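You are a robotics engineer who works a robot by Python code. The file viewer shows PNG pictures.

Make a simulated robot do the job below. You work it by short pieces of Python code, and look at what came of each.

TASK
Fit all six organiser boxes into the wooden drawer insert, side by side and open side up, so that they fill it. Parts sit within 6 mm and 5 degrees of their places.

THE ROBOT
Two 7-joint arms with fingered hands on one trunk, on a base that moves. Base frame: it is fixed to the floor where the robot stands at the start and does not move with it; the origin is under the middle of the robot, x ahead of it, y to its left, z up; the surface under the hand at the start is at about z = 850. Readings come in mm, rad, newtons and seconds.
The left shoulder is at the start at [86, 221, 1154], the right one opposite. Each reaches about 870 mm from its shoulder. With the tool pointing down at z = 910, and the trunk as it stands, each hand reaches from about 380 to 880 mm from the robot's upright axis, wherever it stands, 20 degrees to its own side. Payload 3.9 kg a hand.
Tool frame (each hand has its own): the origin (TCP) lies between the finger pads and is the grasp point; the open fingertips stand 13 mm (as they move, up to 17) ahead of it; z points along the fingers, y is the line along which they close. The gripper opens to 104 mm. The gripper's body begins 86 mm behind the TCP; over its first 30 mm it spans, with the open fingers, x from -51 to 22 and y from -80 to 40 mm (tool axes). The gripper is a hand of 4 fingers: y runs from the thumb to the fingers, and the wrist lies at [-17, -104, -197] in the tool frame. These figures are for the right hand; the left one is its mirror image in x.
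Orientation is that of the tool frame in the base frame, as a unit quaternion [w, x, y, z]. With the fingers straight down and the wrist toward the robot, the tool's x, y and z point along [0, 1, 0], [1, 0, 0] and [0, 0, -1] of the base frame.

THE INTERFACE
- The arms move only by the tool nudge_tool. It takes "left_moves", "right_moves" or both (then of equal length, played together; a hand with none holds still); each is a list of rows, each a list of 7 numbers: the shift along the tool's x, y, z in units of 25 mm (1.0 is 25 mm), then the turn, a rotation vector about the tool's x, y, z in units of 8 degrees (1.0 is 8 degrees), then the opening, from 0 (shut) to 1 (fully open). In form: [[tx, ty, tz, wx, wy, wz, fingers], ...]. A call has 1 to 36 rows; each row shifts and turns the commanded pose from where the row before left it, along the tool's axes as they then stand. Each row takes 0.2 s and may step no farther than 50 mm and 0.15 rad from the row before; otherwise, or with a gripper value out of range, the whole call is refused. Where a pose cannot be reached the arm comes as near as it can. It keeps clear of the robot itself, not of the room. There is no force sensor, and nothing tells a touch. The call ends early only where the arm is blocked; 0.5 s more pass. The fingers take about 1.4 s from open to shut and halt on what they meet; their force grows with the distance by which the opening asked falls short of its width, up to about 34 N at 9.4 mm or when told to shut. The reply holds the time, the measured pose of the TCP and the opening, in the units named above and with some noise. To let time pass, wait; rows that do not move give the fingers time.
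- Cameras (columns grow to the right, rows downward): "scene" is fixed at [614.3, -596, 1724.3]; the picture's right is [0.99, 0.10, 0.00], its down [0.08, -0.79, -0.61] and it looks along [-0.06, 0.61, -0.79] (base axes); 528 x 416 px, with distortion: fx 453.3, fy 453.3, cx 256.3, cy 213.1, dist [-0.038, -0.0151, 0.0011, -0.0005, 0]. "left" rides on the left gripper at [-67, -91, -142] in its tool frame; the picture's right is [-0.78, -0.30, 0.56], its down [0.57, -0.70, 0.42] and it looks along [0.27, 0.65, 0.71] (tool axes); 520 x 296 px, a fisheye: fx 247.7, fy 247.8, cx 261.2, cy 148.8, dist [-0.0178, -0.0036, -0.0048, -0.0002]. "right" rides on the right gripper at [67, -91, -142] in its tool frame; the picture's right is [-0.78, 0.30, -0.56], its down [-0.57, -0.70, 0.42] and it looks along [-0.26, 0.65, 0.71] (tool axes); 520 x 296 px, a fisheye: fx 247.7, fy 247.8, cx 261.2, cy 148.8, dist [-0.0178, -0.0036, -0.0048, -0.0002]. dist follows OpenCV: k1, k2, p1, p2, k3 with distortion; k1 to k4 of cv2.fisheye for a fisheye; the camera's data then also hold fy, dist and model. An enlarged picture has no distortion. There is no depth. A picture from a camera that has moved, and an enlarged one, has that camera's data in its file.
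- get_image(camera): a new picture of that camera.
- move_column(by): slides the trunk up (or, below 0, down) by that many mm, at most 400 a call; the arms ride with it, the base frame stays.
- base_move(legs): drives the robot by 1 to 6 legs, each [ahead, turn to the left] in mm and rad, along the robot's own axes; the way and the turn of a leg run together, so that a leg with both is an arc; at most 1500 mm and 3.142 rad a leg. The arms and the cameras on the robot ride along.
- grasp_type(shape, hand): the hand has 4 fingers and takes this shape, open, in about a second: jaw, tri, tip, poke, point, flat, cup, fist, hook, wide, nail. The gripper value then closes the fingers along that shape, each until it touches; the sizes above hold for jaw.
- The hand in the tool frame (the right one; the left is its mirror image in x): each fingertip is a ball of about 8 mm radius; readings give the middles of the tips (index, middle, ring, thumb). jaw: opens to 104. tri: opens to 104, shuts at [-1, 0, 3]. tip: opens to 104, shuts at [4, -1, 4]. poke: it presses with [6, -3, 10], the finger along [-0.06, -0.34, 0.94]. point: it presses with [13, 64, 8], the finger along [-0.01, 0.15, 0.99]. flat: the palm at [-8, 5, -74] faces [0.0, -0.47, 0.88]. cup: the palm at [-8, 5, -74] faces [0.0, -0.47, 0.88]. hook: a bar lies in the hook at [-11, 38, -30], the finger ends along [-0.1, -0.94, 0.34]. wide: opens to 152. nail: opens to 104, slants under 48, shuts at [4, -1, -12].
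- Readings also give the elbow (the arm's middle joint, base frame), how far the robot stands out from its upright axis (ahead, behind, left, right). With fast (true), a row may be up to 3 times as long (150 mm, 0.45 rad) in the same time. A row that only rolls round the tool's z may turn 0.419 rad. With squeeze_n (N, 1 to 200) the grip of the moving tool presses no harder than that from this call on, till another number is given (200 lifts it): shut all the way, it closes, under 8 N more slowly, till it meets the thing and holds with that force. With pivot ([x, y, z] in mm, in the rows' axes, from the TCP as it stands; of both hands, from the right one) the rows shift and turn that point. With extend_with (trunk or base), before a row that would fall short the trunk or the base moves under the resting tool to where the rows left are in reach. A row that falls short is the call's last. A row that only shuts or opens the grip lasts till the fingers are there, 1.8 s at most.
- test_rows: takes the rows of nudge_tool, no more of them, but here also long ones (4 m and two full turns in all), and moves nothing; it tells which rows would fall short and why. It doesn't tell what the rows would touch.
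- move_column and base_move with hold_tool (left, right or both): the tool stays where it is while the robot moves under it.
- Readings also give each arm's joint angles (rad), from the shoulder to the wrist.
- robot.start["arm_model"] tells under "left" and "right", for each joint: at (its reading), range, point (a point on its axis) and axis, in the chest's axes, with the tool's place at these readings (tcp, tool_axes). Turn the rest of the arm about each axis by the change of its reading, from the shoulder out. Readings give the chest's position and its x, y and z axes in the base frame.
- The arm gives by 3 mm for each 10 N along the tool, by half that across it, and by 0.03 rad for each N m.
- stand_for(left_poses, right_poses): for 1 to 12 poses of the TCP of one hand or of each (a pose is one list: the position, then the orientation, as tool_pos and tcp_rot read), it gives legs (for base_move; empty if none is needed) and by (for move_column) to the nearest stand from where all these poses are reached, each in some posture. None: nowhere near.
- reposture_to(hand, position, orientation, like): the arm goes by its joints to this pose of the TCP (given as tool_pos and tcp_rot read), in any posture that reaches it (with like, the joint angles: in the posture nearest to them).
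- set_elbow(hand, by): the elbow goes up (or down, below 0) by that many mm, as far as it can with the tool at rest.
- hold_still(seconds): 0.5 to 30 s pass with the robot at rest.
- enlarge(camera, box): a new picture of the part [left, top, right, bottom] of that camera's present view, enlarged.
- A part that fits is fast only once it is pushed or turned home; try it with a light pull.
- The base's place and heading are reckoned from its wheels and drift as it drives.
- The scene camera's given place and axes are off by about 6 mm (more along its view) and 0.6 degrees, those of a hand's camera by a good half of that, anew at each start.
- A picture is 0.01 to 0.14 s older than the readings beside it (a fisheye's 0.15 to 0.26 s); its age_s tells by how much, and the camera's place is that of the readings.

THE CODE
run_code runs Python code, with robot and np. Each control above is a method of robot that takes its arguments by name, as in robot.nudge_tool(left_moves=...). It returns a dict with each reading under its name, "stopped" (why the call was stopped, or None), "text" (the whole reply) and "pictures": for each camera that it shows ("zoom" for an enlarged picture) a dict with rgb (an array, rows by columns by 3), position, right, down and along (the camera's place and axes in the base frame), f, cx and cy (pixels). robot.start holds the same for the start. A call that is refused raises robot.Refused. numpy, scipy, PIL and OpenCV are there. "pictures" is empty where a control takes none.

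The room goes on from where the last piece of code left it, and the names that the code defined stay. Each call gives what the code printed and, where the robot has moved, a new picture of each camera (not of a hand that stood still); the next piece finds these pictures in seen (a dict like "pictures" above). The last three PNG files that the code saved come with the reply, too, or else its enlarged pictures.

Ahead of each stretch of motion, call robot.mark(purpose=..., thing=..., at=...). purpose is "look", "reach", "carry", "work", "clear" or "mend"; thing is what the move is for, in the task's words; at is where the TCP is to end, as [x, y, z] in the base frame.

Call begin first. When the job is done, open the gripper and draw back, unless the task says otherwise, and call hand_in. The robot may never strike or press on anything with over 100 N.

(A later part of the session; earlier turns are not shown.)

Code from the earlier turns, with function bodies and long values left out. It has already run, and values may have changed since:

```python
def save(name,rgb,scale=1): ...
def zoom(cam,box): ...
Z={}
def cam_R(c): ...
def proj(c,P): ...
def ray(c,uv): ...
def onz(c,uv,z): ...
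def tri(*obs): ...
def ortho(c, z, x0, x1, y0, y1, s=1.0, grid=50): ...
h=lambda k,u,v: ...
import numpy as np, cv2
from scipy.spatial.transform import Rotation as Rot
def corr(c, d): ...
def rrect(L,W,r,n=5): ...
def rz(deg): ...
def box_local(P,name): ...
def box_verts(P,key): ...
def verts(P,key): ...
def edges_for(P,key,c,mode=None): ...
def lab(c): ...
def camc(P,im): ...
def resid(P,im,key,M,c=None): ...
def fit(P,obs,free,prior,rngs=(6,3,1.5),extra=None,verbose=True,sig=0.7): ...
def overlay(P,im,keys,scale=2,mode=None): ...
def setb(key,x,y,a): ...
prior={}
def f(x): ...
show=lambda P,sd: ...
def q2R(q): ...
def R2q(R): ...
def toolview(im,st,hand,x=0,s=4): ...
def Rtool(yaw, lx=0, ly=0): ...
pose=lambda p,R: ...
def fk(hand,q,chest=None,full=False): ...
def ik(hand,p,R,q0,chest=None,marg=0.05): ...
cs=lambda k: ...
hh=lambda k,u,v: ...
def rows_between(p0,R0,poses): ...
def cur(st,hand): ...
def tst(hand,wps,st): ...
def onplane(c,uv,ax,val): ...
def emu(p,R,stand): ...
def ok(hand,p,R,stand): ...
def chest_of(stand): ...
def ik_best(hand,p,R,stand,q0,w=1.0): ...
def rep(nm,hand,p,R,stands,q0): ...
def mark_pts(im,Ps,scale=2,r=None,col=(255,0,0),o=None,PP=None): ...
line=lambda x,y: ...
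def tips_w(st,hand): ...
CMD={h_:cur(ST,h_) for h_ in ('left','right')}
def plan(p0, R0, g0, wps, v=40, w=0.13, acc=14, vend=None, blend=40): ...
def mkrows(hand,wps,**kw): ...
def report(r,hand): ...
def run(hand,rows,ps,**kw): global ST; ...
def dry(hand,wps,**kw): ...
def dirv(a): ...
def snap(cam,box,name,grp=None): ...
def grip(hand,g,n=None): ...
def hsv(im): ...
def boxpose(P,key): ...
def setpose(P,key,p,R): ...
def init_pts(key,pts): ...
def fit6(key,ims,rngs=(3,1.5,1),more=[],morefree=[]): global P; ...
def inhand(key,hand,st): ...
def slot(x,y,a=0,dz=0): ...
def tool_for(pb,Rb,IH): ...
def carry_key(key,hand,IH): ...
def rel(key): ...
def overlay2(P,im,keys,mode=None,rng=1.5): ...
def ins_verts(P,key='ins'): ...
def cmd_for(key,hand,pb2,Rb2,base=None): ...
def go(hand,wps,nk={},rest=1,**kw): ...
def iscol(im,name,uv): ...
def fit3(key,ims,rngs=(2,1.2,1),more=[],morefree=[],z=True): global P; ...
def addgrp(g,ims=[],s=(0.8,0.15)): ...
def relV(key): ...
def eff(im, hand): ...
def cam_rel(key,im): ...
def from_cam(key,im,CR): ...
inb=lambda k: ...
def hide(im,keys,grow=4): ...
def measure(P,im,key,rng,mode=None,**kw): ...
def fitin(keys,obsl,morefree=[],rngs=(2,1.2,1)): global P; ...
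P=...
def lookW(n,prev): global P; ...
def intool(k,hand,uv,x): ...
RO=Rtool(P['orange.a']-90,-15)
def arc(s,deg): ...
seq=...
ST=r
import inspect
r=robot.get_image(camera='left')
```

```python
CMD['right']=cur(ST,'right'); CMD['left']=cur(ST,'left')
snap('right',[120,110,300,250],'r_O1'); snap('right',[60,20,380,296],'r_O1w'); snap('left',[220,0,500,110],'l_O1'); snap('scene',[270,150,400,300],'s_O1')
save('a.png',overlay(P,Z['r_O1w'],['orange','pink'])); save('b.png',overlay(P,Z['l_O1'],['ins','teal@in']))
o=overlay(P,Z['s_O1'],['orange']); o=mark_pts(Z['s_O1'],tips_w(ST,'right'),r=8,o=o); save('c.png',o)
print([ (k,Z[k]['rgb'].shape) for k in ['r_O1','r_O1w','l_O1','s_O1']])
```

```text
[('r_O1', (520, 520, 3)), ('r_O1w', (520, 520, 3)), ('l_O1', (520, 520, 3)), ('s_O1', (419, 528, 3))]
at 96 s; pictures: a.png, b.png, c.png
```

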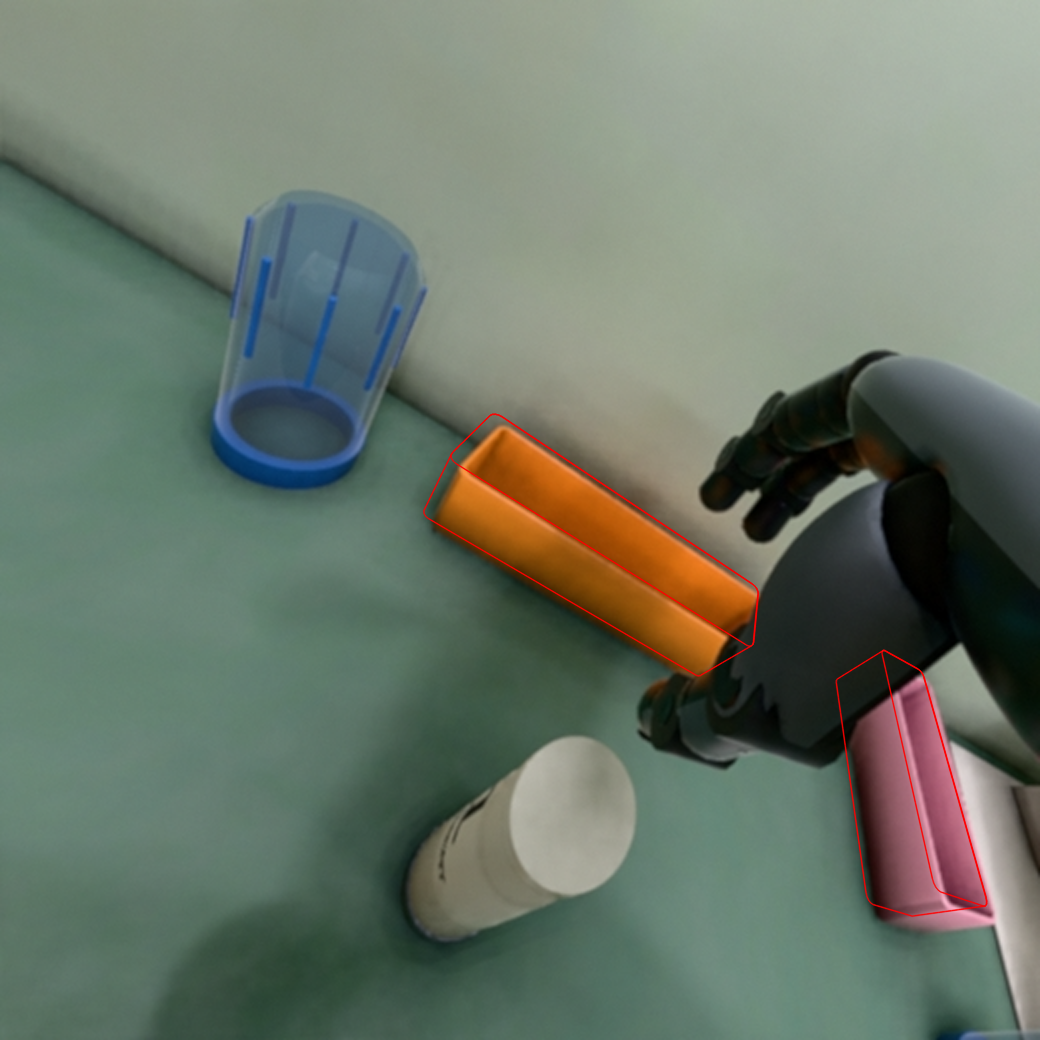

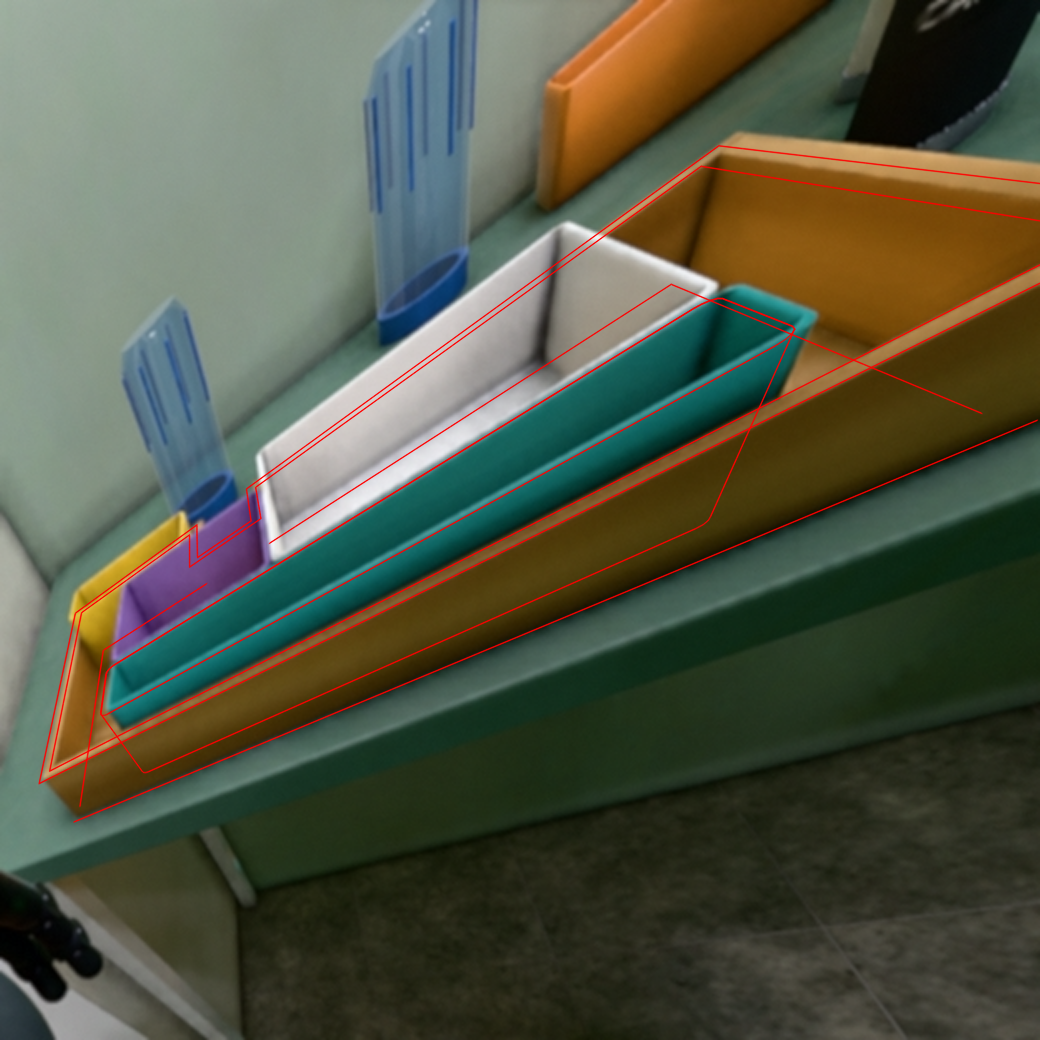

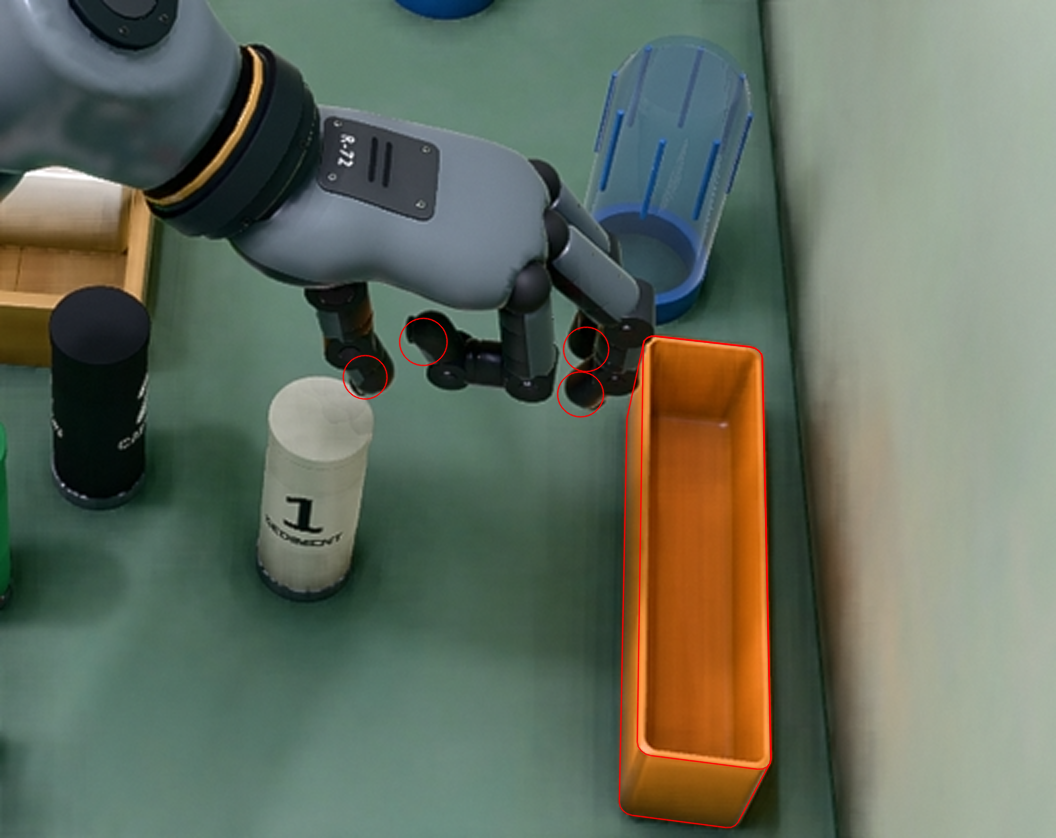

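```python
gr=addgrp('gO1',['r_O1','r_O1w'],s=(8,1.0)); gl=addgrp('glO1',['l_O1'],s=(8,1.0))
P,sd=fit(P,[(Z['r_O1'],'orange'),(Z['r_O1w'],'orange'),(Z['r_O1w'],'pink')],gr,prior,rngs=(14,8,4,2,1.2)); show(P,sd)
P,sd=fit(P,[(Z['l_O1'],'ins'),(Z['l_O1'],'teal@in'),(Z['l_O1'],'white@in')],gl,prior,rngs=(14,8,4,2,1.2)); show(P,sd)
for k,h in (('r_O1','right'),('l_O1','left')):
    pe,Re=eff(Z[k],h); p,R=cur(ST,h); print(h,pe-p,np.degrees(Rot.from_matrix(Re@R.T).as_rotvec()))
save('a.png',overlay2(P,Z['r_O1w'],['orange','pink'])); save('b.png',overlay2(P,Z['l_O1'],['ins','teal@in','white@in']))
```

```text
r_O1 orange 93 med|r| 0.05 mm
r_O1w orange 48 med|r| 0.37 mm
r_O1w pink 42 med|r| 0.38 mm
gO1.0 -2.23(2.48), gO1.1 -6.75(2.96), gO1.2 1.46(1.41), gO1.3 0.10(0.50), gO1.4 -0.46(0.41), gO1.5 -0.26(0.18)
l_O1 ins 344 med|r| 0.27 mm
l_O1 teal@in 72 med|r| 0.49 mm
l_O1 white@in 26 med|r| 0.48 mm
glO1.0 -2.65(1.49), glO1.1 0.53(0.51), glO1.2 2.18(0.79), glO1.3 -0.22(0.08), glO1.4 0.08(0.16), glO1.5 -0.16(0.14)
right [4.94 7.62 0.67] [0.08 0.25 0.48]
left [-0.77  2.33  0.22] [-0.16  0.11  0.2 ]
at 96 s; pictures: a.png, b.png
```

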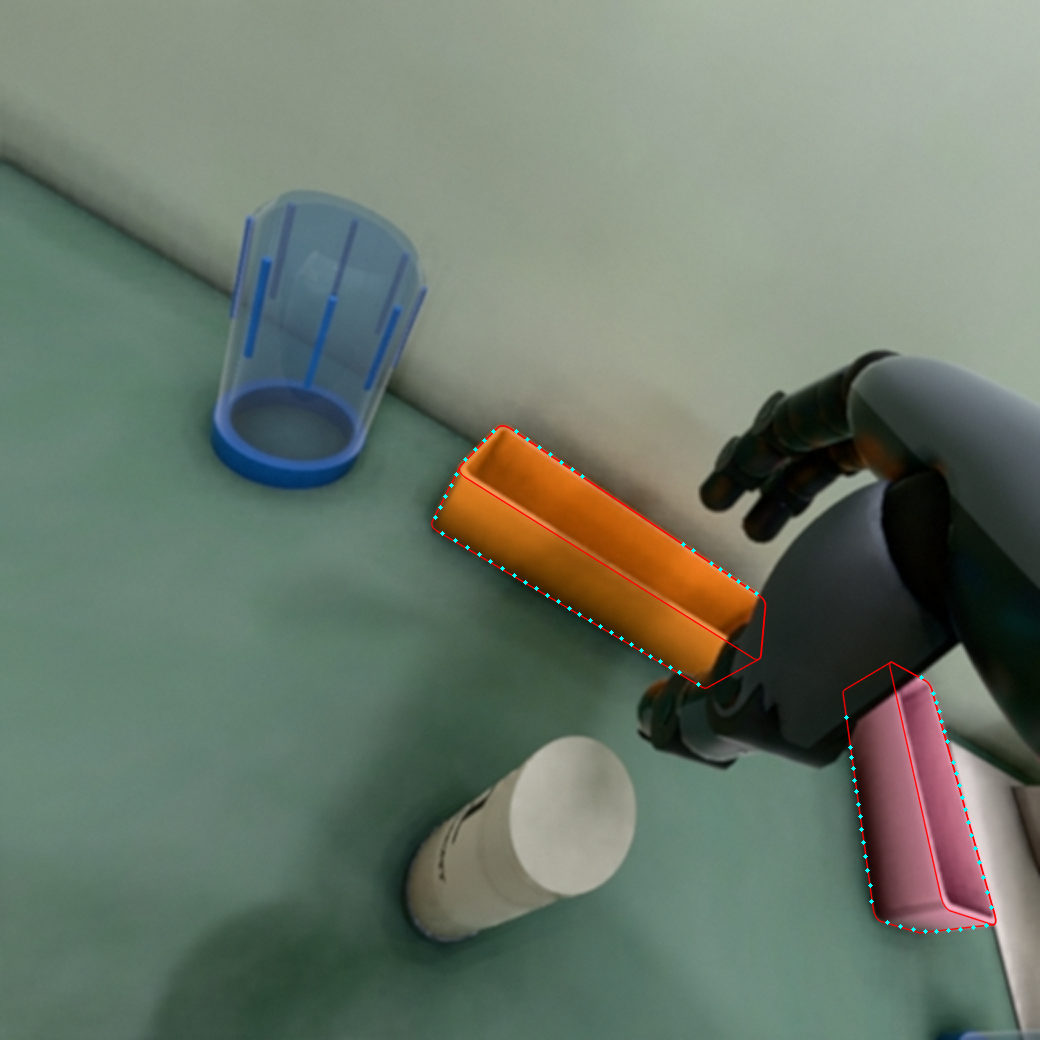

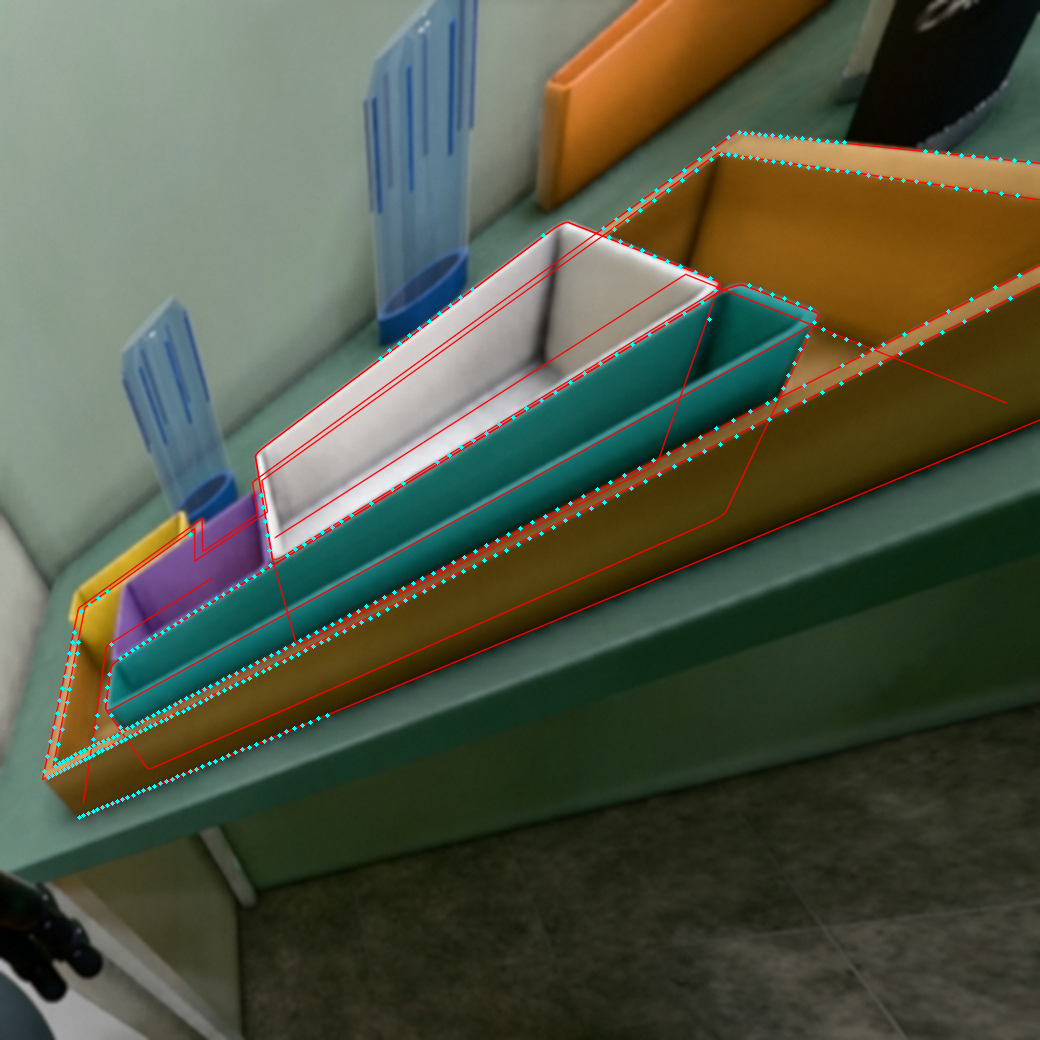

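```python
print(np.array(Z['r_O1']['position']), cur(ST,'right')[0]+cur(ST,'right')[1]@[67,-91,-142.])
DR={'t':np.array([2.5,1.5,0]),'a':0.45,'c':np.array([66,15,0.])}
def dpos(p): return DR['c']+DR['t']+rz(DR['a'])@(np.array(p,float)-DR['c'])
def cur(st,hand):
    p,R=np.array(st[hand+'_tool_pos'],float),q2R(st[hand+'_tcp_rot'])
    if st['clock']>95: return dpos(p),rz(DR['a'])@R
    return p,R
def zoom(cam,box):
    z=robot.enlarge(camera=cam,box=box)['pictures']['zoom']
    if cam!='scene':
        z=dict(z); z['raw']={k:np.array(z[k],float) for k in ('position','right','down','along')}; redrift(z)
    return z
def redrift(z):
    z['position']=dpos(z['raw']['position'])
    for k in ('right','down','along'): z[k]=rz(DR['a'])@z['raw'][k]
snap('right',[120,110,300,250],'r_O1'); snap('right',[60,20,380,296],'r_O1w'); snap('left',[220,0,500,110],'l_O1'); snap('scene',[290,180,380,240],'s_O1t')
gr=addgrp('gO1',['r_O1','r_O1w'],s=(1.5,.25)); gl=addgrp('glO1',['l_O1'],s=(1.5,.25))
P,sd=fit(P,[(Z['r_O1'],'orange'),(Z['r_O1w'],'orange'),(Z['r_O1w'],'pink')],gr,prior,rngs=(6,4,2,1.2)); show(P,sd)
P,sd=fit(P,[(Z['l_O1'],'ins'),(Z['l_O1'],'teal@in'),(Z['l_O1'],'white@in')],gl,prior,rngs=(6,4,2,1.2)); show(P,sd)
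for k,h in (('r_O1','right'),('l_O1','left')):
    pe,Re=eff(Z[k],h); p,R=cur(ST,h); print(h,pe-p,np.degrees(Rot.from_matrix(Re@R.T).as_rotvec()))
save('a.png',mark_pts(Z['s_O1t'],tips_w(ST,'right'),r=8))
save('b.png',mark_pts(Z['s_W1'],tips_w(Z['s_W1']['st'],'right'),r=8))
save('c.png',mark_pts(Z['r_O1w'],tips_w(ST,'right'),r=8))
```

```text
[ 583.    47.3 1113.1] [ 583.19   45.7  1113.68]
r_O1 orange 94 med|r| 0.06 mm
r_O1w orange 48 med|r| 0.37 mm
r_O1w pink 41 med|r| 0.52 mm
gO1.0 0.61(1.04), gO1.1 -0.75(0.95), gO1.2 0.78(0.68), gO1.3 0.10(0.16), gO1.4 0.06(0.16), gO1.5 0.04(0.10)
l_O1 ins 348 med|r| 0.29 mm
l_O1 teal@in 71 med|r| 0.55 mm
l_O1 white@in 27 med|r| 0.43 mm
glO1.0 -0.02(0.93), glO1.1 0.70(0.46), glO1.2 0.44(0.64), glO1.3 0.03(0.08), glO1.4 0.13(0.11), glO1.5 0.06(0.10)
right [1.18 1.3  0.09] [ 0.   -0.13  0.01]
left [-0.69 -0.83  0.14] [-0.09  0.03 -0.11]
at 96 s; pictures: a.png, b.png, c.png
```

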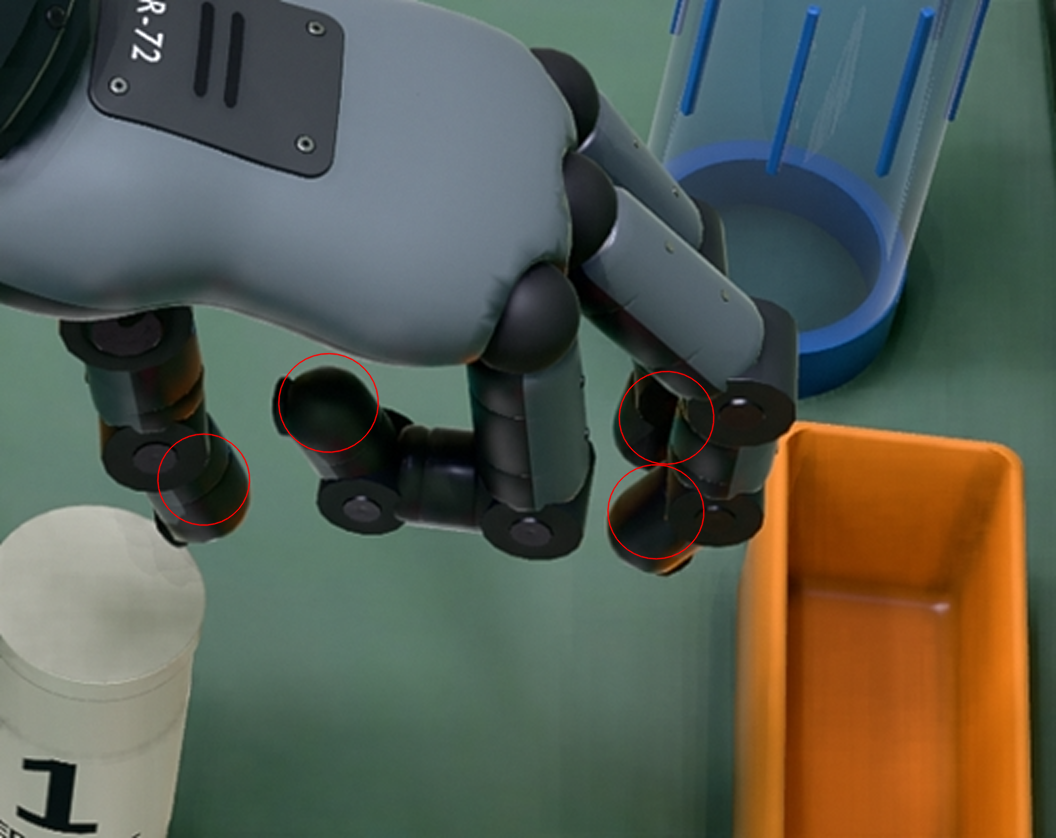

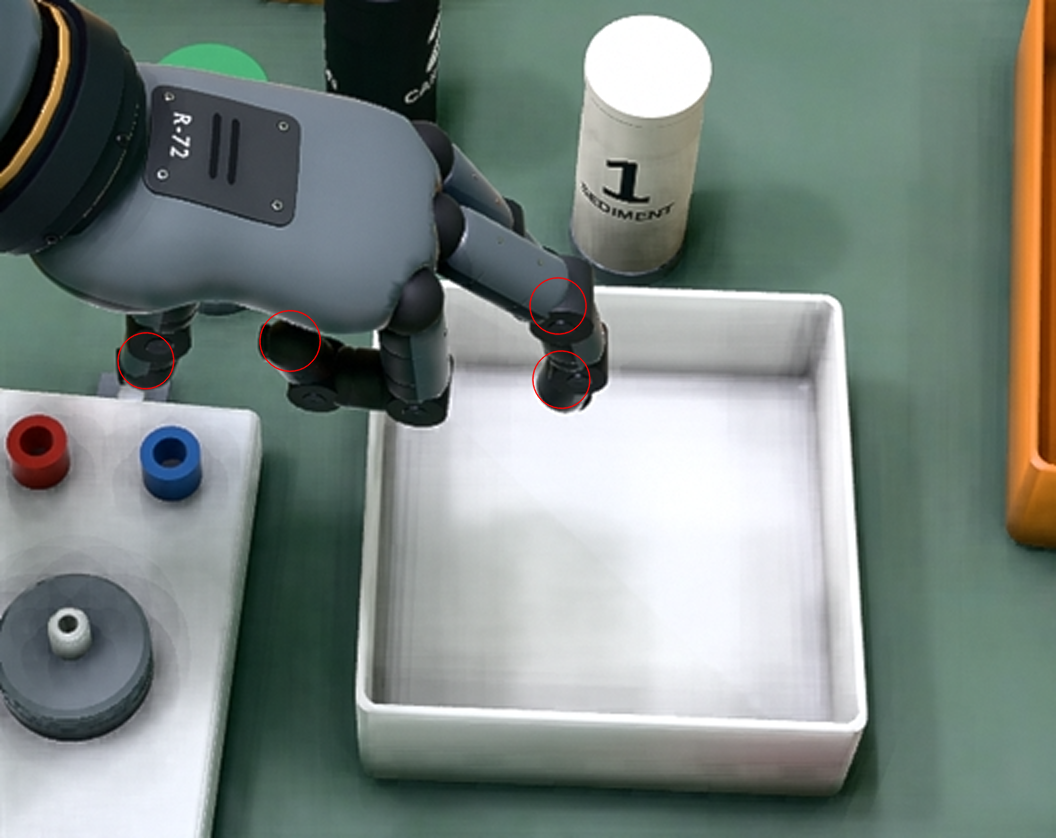

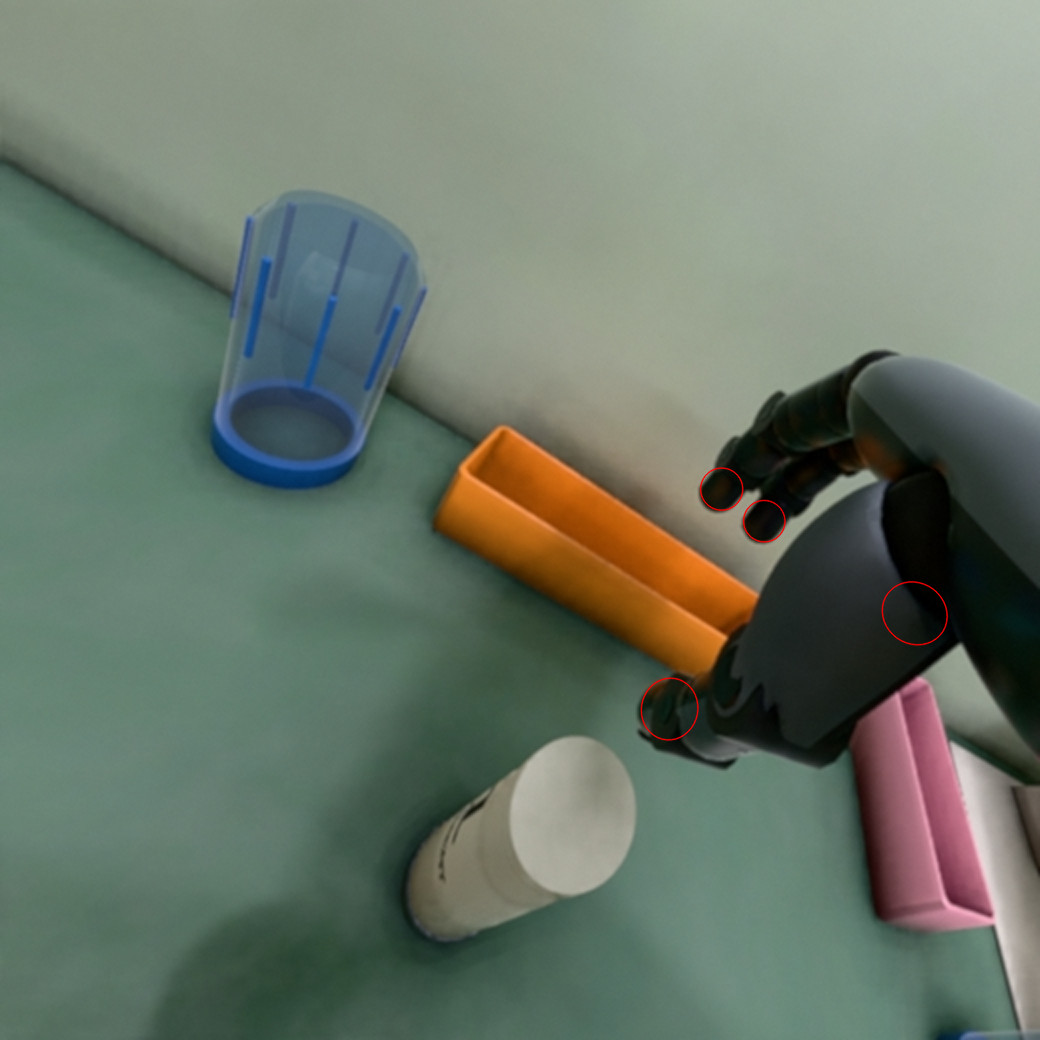

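```python
def ray(im,u,v):
    c=camc(P,im); d=cam_R(c).T@np.array([(u-c['cx'])/c['f'],(v-c['cy'])/c.get('fy',c['f']),1]); return np.array(c['position']),d/np.linalg.norm(d)
p,R=cur(ST,'right')
def onplane(im,u,v,x):
    o,d=ray(im,u/2,v/2); n=R[:,0]; t=(p@n+x-o@n)/(d@n); return o+t*d
off=np.array([0,-2.5,0])
for nm,u,v,x in [('tip',655,528,-11),('PIPc',742,412,-20),('PIPout',797,412,-20),('PIPout2',797,330,-2),('DIPc',716,515,-19),('DIPout',764,515,-19),('MCPout',618,205,-11)]:
    X=onplane(Z['s_O1t'],u,v,x); print(nm,X-p,R.T@(X-p))
# wall foot in the scene picture
for u,v in [(765,50),(790,300),(812,560),(831,800)]:
    o,d=ray(Z['s_O1'],u/2,v/2); t=(P['zt']-o[2])/d[2]; print(o+t*d)
for u,v in [(10,160),(200,275),(400,388),(460,428)]:
    o,d=ray(Z['r_O1w'],u/2,v/2); t=(P['zt']-o[2])/d[2]; print('hand',o+t*d)
print(tips_w(ST,'right')-p)
```

```text
tip [ 37.82 -13.04   1.82] [-11.    37.62   8.22]
PIPc [ 44.69 -22.46  46.47] [-20.    56.32 -33.  ]
PIPout [ 53.28 -22.92  48.04] [-20.    65.03 -32.29]
PIPout2 [54.22 -4.95 47.26] [ -2.    64.81 -31.52]
DIPc [ 45.28 -21.46  17.46] [-19.    49.31  -4.85]
DIPout [ 52.98 -21.88  18.93] [-19.    57.14  -4.27]
MCPout [ 19.34 -12.13  83.54] [-11.    40.96 -75.51]
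[863.32 297.76 848.22]
[863.18 141.03 848.22]
[861.41   1.98 848.22]
[ 859.5  -109.04  848.22]
hand [864.17 338.59 848.22]
hand [863.85 248.99 848.22]
hand [869.65 136.54 848.22]
hand [866.76  94.21 848.22]
[[ 39.58   8.09   5.96]
 [ 37.09 -12.9    6.4 ]
 [-22.87 -29.27  49.86]
 [-38.2    2.55 -13.6 ]]
at 96 s; pictures: none, as the robot has not moved
```

```python
for k in sorted(set(k.split('.')[0] for k in P if k.startswith('white@'))):
    print(k,rel(k))
for k in ['r_W1','r_W2','r_W3','r_W4','r_W5','r_W6','r_W7']:
    st=Z[k]['st']; p,R=cur(st,'right'); print(k,st['clock'],p,np.degrees(Rot.from_matrix(Rtool(0).T@R).as_rotvec()),st['right_grip_width'],st['right_fingertips'])
for n in (2,3,4,5,6):
    k='white@h%d'%n
    if k+'.x' in P:
        IH=inhand(k,'right',Z['r_W%d'%n]['st']); print(k,IH[0],np.round(IH[1],3).tolist())
save('a.png',Z['s_W3']['rgb'],2); save('b.png',Z['r_W6']['rgb'],2); save('c.png',Z['s_W6']['rgb'],2)
```

```text
white@h1 [ 179.23 -404.38   13.9     0.53   -0.33    8.6 ]
white@h2 [ 28.57 -57.95  54.97  88.42  -0.92   2.69]
white@h5 [ 23.95 -58.    42.8   90.2    0.     0.  ]
white@h6 [ 24.62 -48.73   3.33  89.97   0.49  -0.03]
white@in [ 25.5  -48.39   1.28  89.94   0.     0.  ]
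r_W1 70.9 [ 569.5 -147.7  978.8] [-8.19  0.08 -2.92] 103.7 [[12.7, 58.8, 2.8], [-10.9, 59.7, 4.0], [-30.1, -7.1, -53.5], [-1.3, -59.9, 0.8]]
r_W2 74.8 [ 573.8 -148.9  879.8] [-8.03  0.24 -2.92] 0.4 [[7.2, 8.0, 2.5], [-11.4, 7.9, 3.3], [-29.5, -7.3, -56.2], [-0.5, -6.6, 2.3]]
r_W3 76.5 [ 575.4 -148.9  907.9] [-8.11  0.16 -2.92] 0.0 [[6.6, 8.1, 3.4], [-11.4, 7.9, 3.3], [-30.3, -4.8, -64.1], [-1.3, -4.9, 1.4]]
r_W4 81.7 [493.4 124.6 942.2] [-12.88  13.06 -91.51] 0.0 [[6.6, 8.1, 3.4], [-11.4, 7.9, 3.3], [-30.1, -4.8, -64.8], [-0.2, -4.5, 1.9]]
r_W5 83.4 [491.  123.5 927.6] [-14.42  16.24 -92.97] 0.0 [[6.6, 8.1, 3.4], [-10.7, 6.8, 2.4], [-30.1, -4.8, -64.8], [-0.2, -4.5, 1.9]]
r_W6 85.7 [491.1 132.3 886.7] [-14.77  16.05 -92.84] 0.0 [[6.6, 8.1, 3.4], [-10.7, 6.8, 2.4], [-30.1, -4.8, -64.8], [-0.2, -4.5, 1.9]]
r_W7 87.7 [492.3 133.1 885.6] [-14.6   16.24 -93.07] 26.1 [[9.0, 20.2, 4.9], [-11.6, 21.6, 3.8], [-30.5, -7.1, -55.5], [0.3, -21.9, 2.7]]
white@h2 [351.35 -55.09 -35.79] [[0.995, 0.082, 0.049], [0.075, -0.989, 0.128], [0.059, -0.123, -0.991]]
white@h5 [-6.33 60.3  55.07] [[-0.071, 0.997, 0.008], [0.941, 0.064, 0.332], [0.33, 0.031, -0.943]]
white@h6 [-6.56 61.09 54.  ] [[-0.072, 0.997, -0.006], [0.941, 0.07, 0.332], [0.332, 0.018, -0.943]]
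at 96 s; pictures: a.png, b.png, c.png
```

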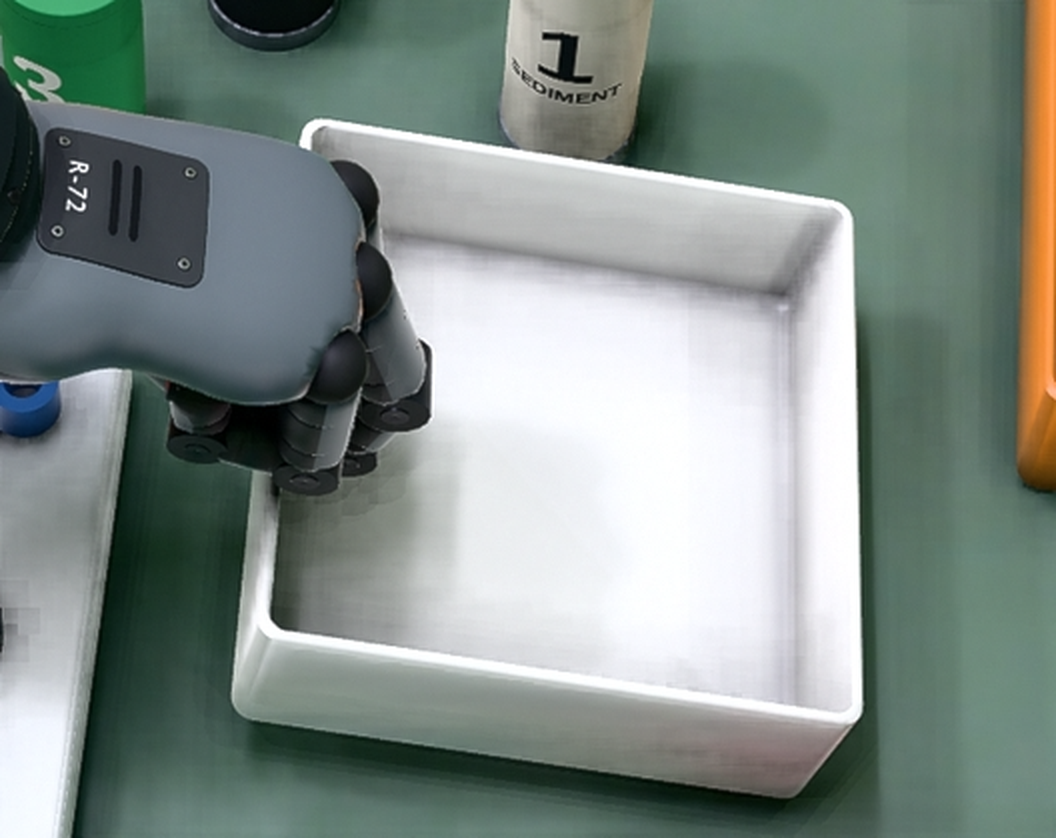

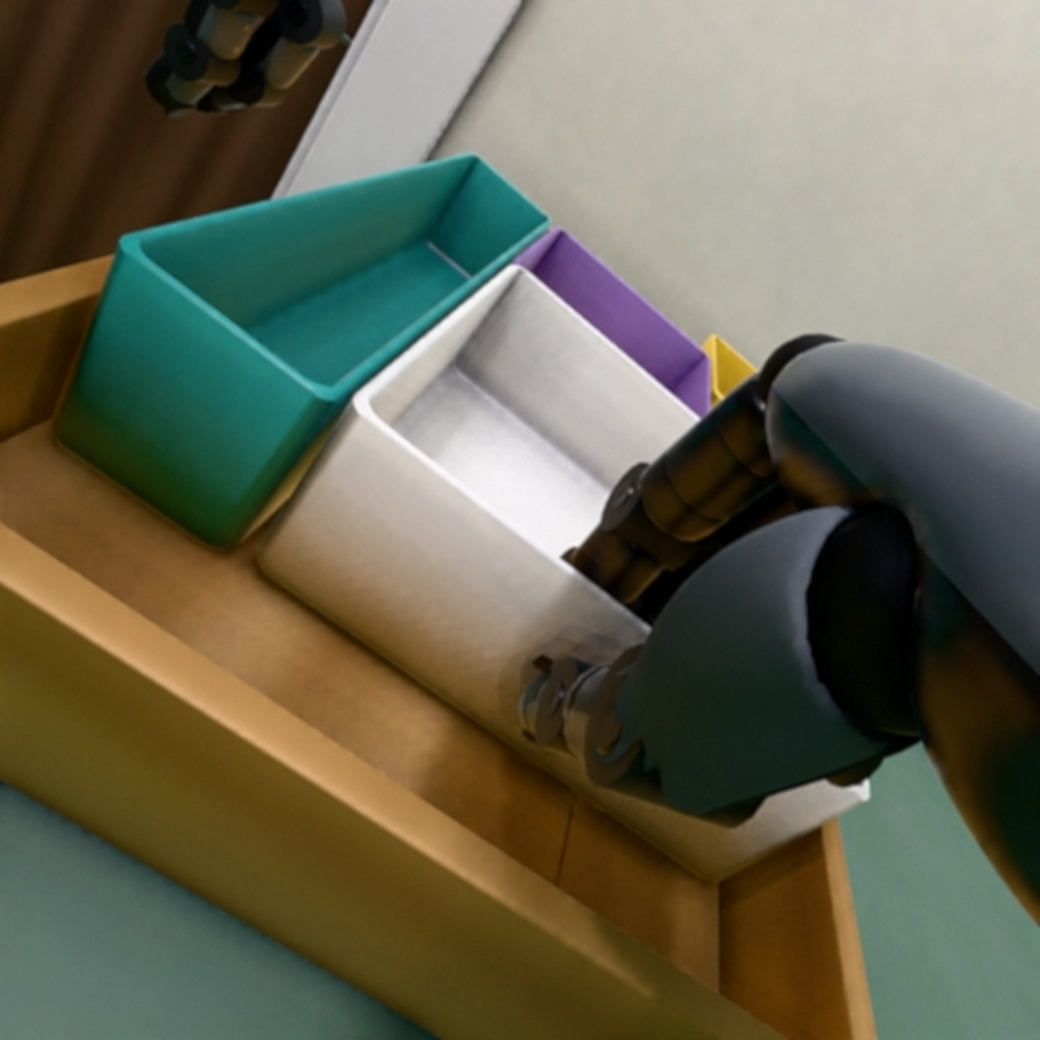

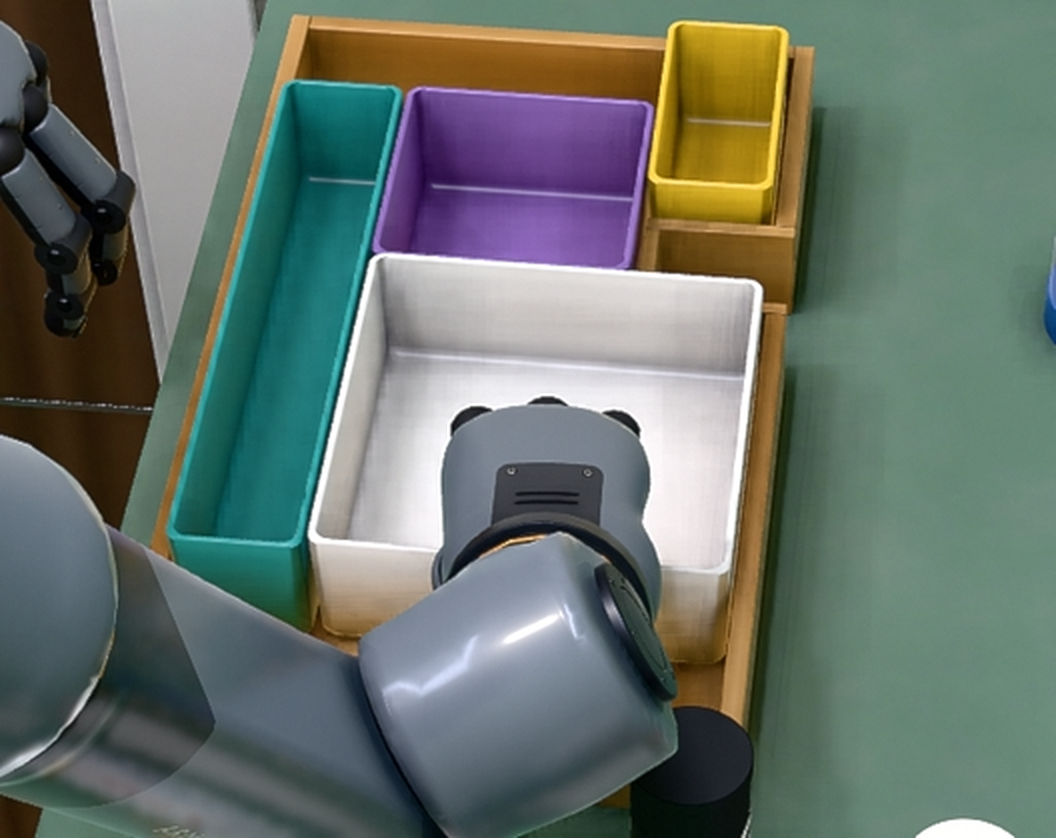

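```python
for col,pre,hand in (('yellow','l_Y','left'),('teal','l_T','left'),('purple','l_U','left')):
    print([k for k in sorted(set(k.split('.')[0] for k in P if k.startswith(col+'@')))])
for k in sorted(set(k.split('.')[0] for k in P if k.startswith('yellow@h'))):
    print(k,rel(k))
    for n in range(2,8):
        st=Z['l_Y%d'%n]['st']; IH=inhand(k,'left',st)
        if abs(IH[0][0])<8 and abs(IH[0][1])<12 and 35<IH[0][2]<52: print('   Y',n,st['clock'],IH[0],'box z in tool',IH[1][:,2].round(3),st['left_grip_width'],st['left_fingertips'])
for k in sorted(set(k.split('.')[0] for k in P if k.startswith('teal@h'))):
    print(k,rel(k))
    for n in range(2,7):
        st=Z['l_T%d'%n]['st']; IH=inhand(k,'left',st)
        if abs(IH[0][0])<8 and abs(IH[0][1])<5 and 35<IH[0][2]<52: print('   T',n,st['clock'],IH[0],'box z in tool',IH[1][:,2].round(3),'x',IH[1][:,0].round(3),st['left_grip_width'],st['left_fingertips'])
```

```text
['yellow@h1', 'yellow@h2', 'yellow@h3', 'yellow@h4', 'yellow@h5', 'yellow@h6', 'yellow@h7', 'yellow@in']
['teal@h1', 'teal@h2', 'teal@h3', 'teal@h4', 'teal@in']
['purple@h1', 'purple@h2', 'purple@h3', 'purple@h4', 'purple@in']
yellow@h1 [ -39.   -296.62    9.64  103.72   -0.37   -0.46]
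yellow@h2 [ 76.38 125.46  57.69  90.58   0.18   0.08]
yellow@h3 [ 78.85 125.13  18.12  89.53  -1.51  -0.48]
yellow@h4 [ 83.75 124.4   32.97  89.19 -15.5    0.22]
yellow@h5 [ 79.59 124.01  42.45  89.79 -10.26  -0.38]
yellow@h6 [ 75.59 126.93  30.5   89.89  -0.21  -0.18]
yellow@h7 [ 75.8 125.2   1.3  90.    0.    0. ]
teal@h1 [ 213.5  -111.7    10.1    95.97    0.31   -0.54]
   T 3 30.7 [ 1.35  0.86 45.89] box z in tool [-0.01  0.   -1.  ] x [ 1.   -0.   -0.01] 41.7 [[-9.2, 27.5, 3.8], [11.4, 27.6, 4.4], [29.8, -4.3, -63.9], [-0.2, -32.5, 2.6]]
teal@h2 [-73.02   1.94  59.17   0.1    0.34  -0.16]
   T 4 35.8 [ 3.39 -1.82 45.09] box z in tool [-0.01  0.01 -1.  ] x [ 1.   -0.01 -0.01] 41.7 [[-9.2, 27.5, 3.8], [11.4, 27.6, 4.4], [30.4, -4.3, -64.7], [-0.2, -32.5, 2.6]]
   T 5 39.5 [ 7.25 -0.09 45.52] box z in tool [-0.02  0.01 -1.  ] x [0.01 1.   0.01] 41.7 [[-9.2, 27.5, 3.8], [11.4, 27.6, 4.4], [30.4, -4.3, -64.7], [-0.2, -32.5, 2.6]]
teal@h3 [-73.13  -3.86  59.5   89.75  -0.41   0.5 ]
   T 4 35.8 [ 3.31  3.98 44.81] box z in tool [-0.01 -0.   -1.  ] x [ 0. -1.  0.] 41.7 [[-9.2, 27.5, 3.8], [11.4, 27.6, 4.4], [30.4, -4.3, -64.7], [-0.2, -32.5, 2.6]]
   T 5 39.5 [ 1.44 -0.15 45.28] box z in tool [-0.01  0.   -1.  ] x [ 1.   -0.   -0.01] 41.7 [[-9.2, 27.5, 3.8], [11.4, 27.6, 4.4], [30.4, -4.3, -64.7], [-0.2, -32.5, 2.6]]
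teal@h4 [-76.42  -0.1    3.72  89.96   0.13  -0.37]
   T 6 41.8 [ 1.27 -0.47 46.26] box z in tool [-0.01  0.   -1.  ] x [ 1.   -0.   -0.01] 42.1 [[-9.2, 27.5, 3.8], [11.4, 27.6, 4.4], [30.4, -4.3, -64.7], [-0.2, -32.5, 2.6]]
at 96 s; pictures: none, as the robot has not moved
```

```python
DR['t']=np.array([3.0,1.2,0]); CMD['right']=cur(ST,'right'); print(CMD['right'][0])
RO=Rtool(P['orange.a']-90,-15)
pO=np.array([P['orange.x'],P['orange.y'],888.5])
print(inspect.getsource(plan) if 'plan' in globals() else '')
wp=[(np.array([785,-26.,962]),RO,0.56,30),(pO+[-3.5,0,30],RO,0.56)]
dry('right',wp)
robot.mark(purpose='reach',thing='orange organiser box',at=[float(v) for v in pO])
r=go('right',wp,rest=2)
snap('right',[60,20,380,296],'r_O2w'); snap('right',[120,40,380,280],'r_O2'); snap('scene',[320,200,420,300],'s_O2')
g=addgrp('gO2',['r_O2','r_O2w'],s=(1.5,.25))
P,sd=fit(P,[(Z['r_O2'],'orange'),(Z['r_O2w'],'orange')],g,prior,rngs=(4,2,1.2)); show(P,sd)
pe,Re=eff(Z['r_O2'],'right'); print('eff',pe,pe-CMD['right'][0],np.degrees(Rot.from_matrix(Re@RO.T).as_rotvec()))
save('a.png',mark_pts(Z['r_O2'],tips_w(ST,'right'),r=8,o=overlay2(P,Z['r_O2'],['orange']))); save('b.png',mark_pts(Z['s_O2'],tips_w(ST,'right'),r=8,o=overlay(P,Z['s_O2'],['orange'])))
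print(ST['right_fingertips'],tips_w(ST,'right'))
```

```text
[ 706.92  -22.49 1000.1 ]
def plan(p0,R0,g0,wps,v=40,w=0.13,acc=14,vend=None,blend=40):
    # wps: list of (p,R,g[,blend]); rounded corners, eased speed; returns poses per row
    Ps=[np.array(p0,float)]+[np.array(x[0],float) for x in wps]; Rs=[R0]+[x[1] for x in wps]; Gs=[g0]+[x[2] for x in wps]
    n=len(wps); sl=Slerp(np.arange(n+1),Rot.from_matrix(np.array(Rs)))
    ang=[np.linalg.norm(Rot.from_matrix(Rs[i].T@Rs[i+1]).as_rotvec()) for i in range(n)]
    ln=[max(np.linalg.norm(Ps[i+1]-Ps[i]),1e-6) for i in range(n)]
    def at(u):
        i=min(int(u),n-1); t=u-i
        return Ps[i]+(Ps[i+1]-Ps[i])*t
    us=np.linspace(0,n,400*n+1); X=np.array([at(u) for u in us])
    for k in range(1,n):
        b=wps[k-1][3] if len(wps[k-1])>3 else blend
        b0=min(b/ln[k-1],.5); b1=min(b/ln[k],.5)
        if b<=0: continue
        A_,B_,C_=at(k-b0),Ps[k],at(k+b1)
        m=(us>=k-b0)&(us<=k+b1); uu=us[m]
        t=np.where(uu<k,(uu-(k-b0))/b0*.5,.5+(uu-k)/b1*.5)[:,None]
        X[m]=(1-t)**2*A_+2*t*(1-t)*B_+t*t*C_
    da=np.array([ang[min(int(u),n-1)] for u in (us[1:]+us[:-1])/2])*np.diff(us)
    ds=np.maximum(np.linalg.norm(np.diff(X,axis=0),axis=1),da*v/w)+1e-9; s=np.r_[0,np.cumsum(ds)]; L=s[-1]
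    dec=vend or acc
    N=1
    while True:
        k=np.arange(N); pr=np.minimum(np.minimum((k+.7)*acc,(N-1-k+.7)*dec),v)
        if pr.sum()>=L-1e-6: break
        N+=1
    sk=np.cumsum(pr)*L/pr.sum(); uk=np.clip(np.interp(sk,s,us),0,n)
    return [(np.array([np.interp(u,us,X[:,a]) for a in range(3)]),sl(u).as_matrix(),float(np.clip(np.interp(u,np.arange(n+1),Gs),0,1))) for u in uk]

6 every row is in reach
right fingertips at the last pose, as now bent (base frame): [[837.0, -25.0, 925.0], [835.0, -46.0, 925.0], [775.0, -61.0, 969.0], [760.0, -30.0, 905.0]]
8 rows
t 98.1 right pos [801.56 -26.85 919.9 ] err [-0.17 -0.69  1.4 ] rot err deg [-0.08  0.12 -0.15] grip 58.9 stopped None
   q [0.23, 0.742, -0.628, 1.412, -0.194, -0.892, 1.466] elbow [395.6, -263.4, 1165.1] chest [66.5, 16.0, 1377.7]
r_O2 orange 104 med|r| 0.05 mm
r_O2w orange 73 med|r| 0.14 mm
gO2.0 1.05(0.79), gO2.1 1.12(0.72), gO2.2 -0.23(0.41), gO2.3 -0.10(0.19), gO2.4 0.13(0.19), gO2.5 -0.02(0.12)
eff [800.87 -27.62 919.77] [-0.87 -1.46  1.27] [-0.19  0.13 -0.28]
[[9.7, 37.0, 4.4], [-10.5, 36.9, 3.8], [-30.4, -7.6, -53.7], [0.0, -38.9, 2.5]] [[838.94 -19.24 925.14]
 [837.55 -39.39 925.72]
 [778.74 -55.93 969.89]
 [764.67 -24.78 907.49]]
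at 98 s; pictures: scene, right, a.png, b.png
```

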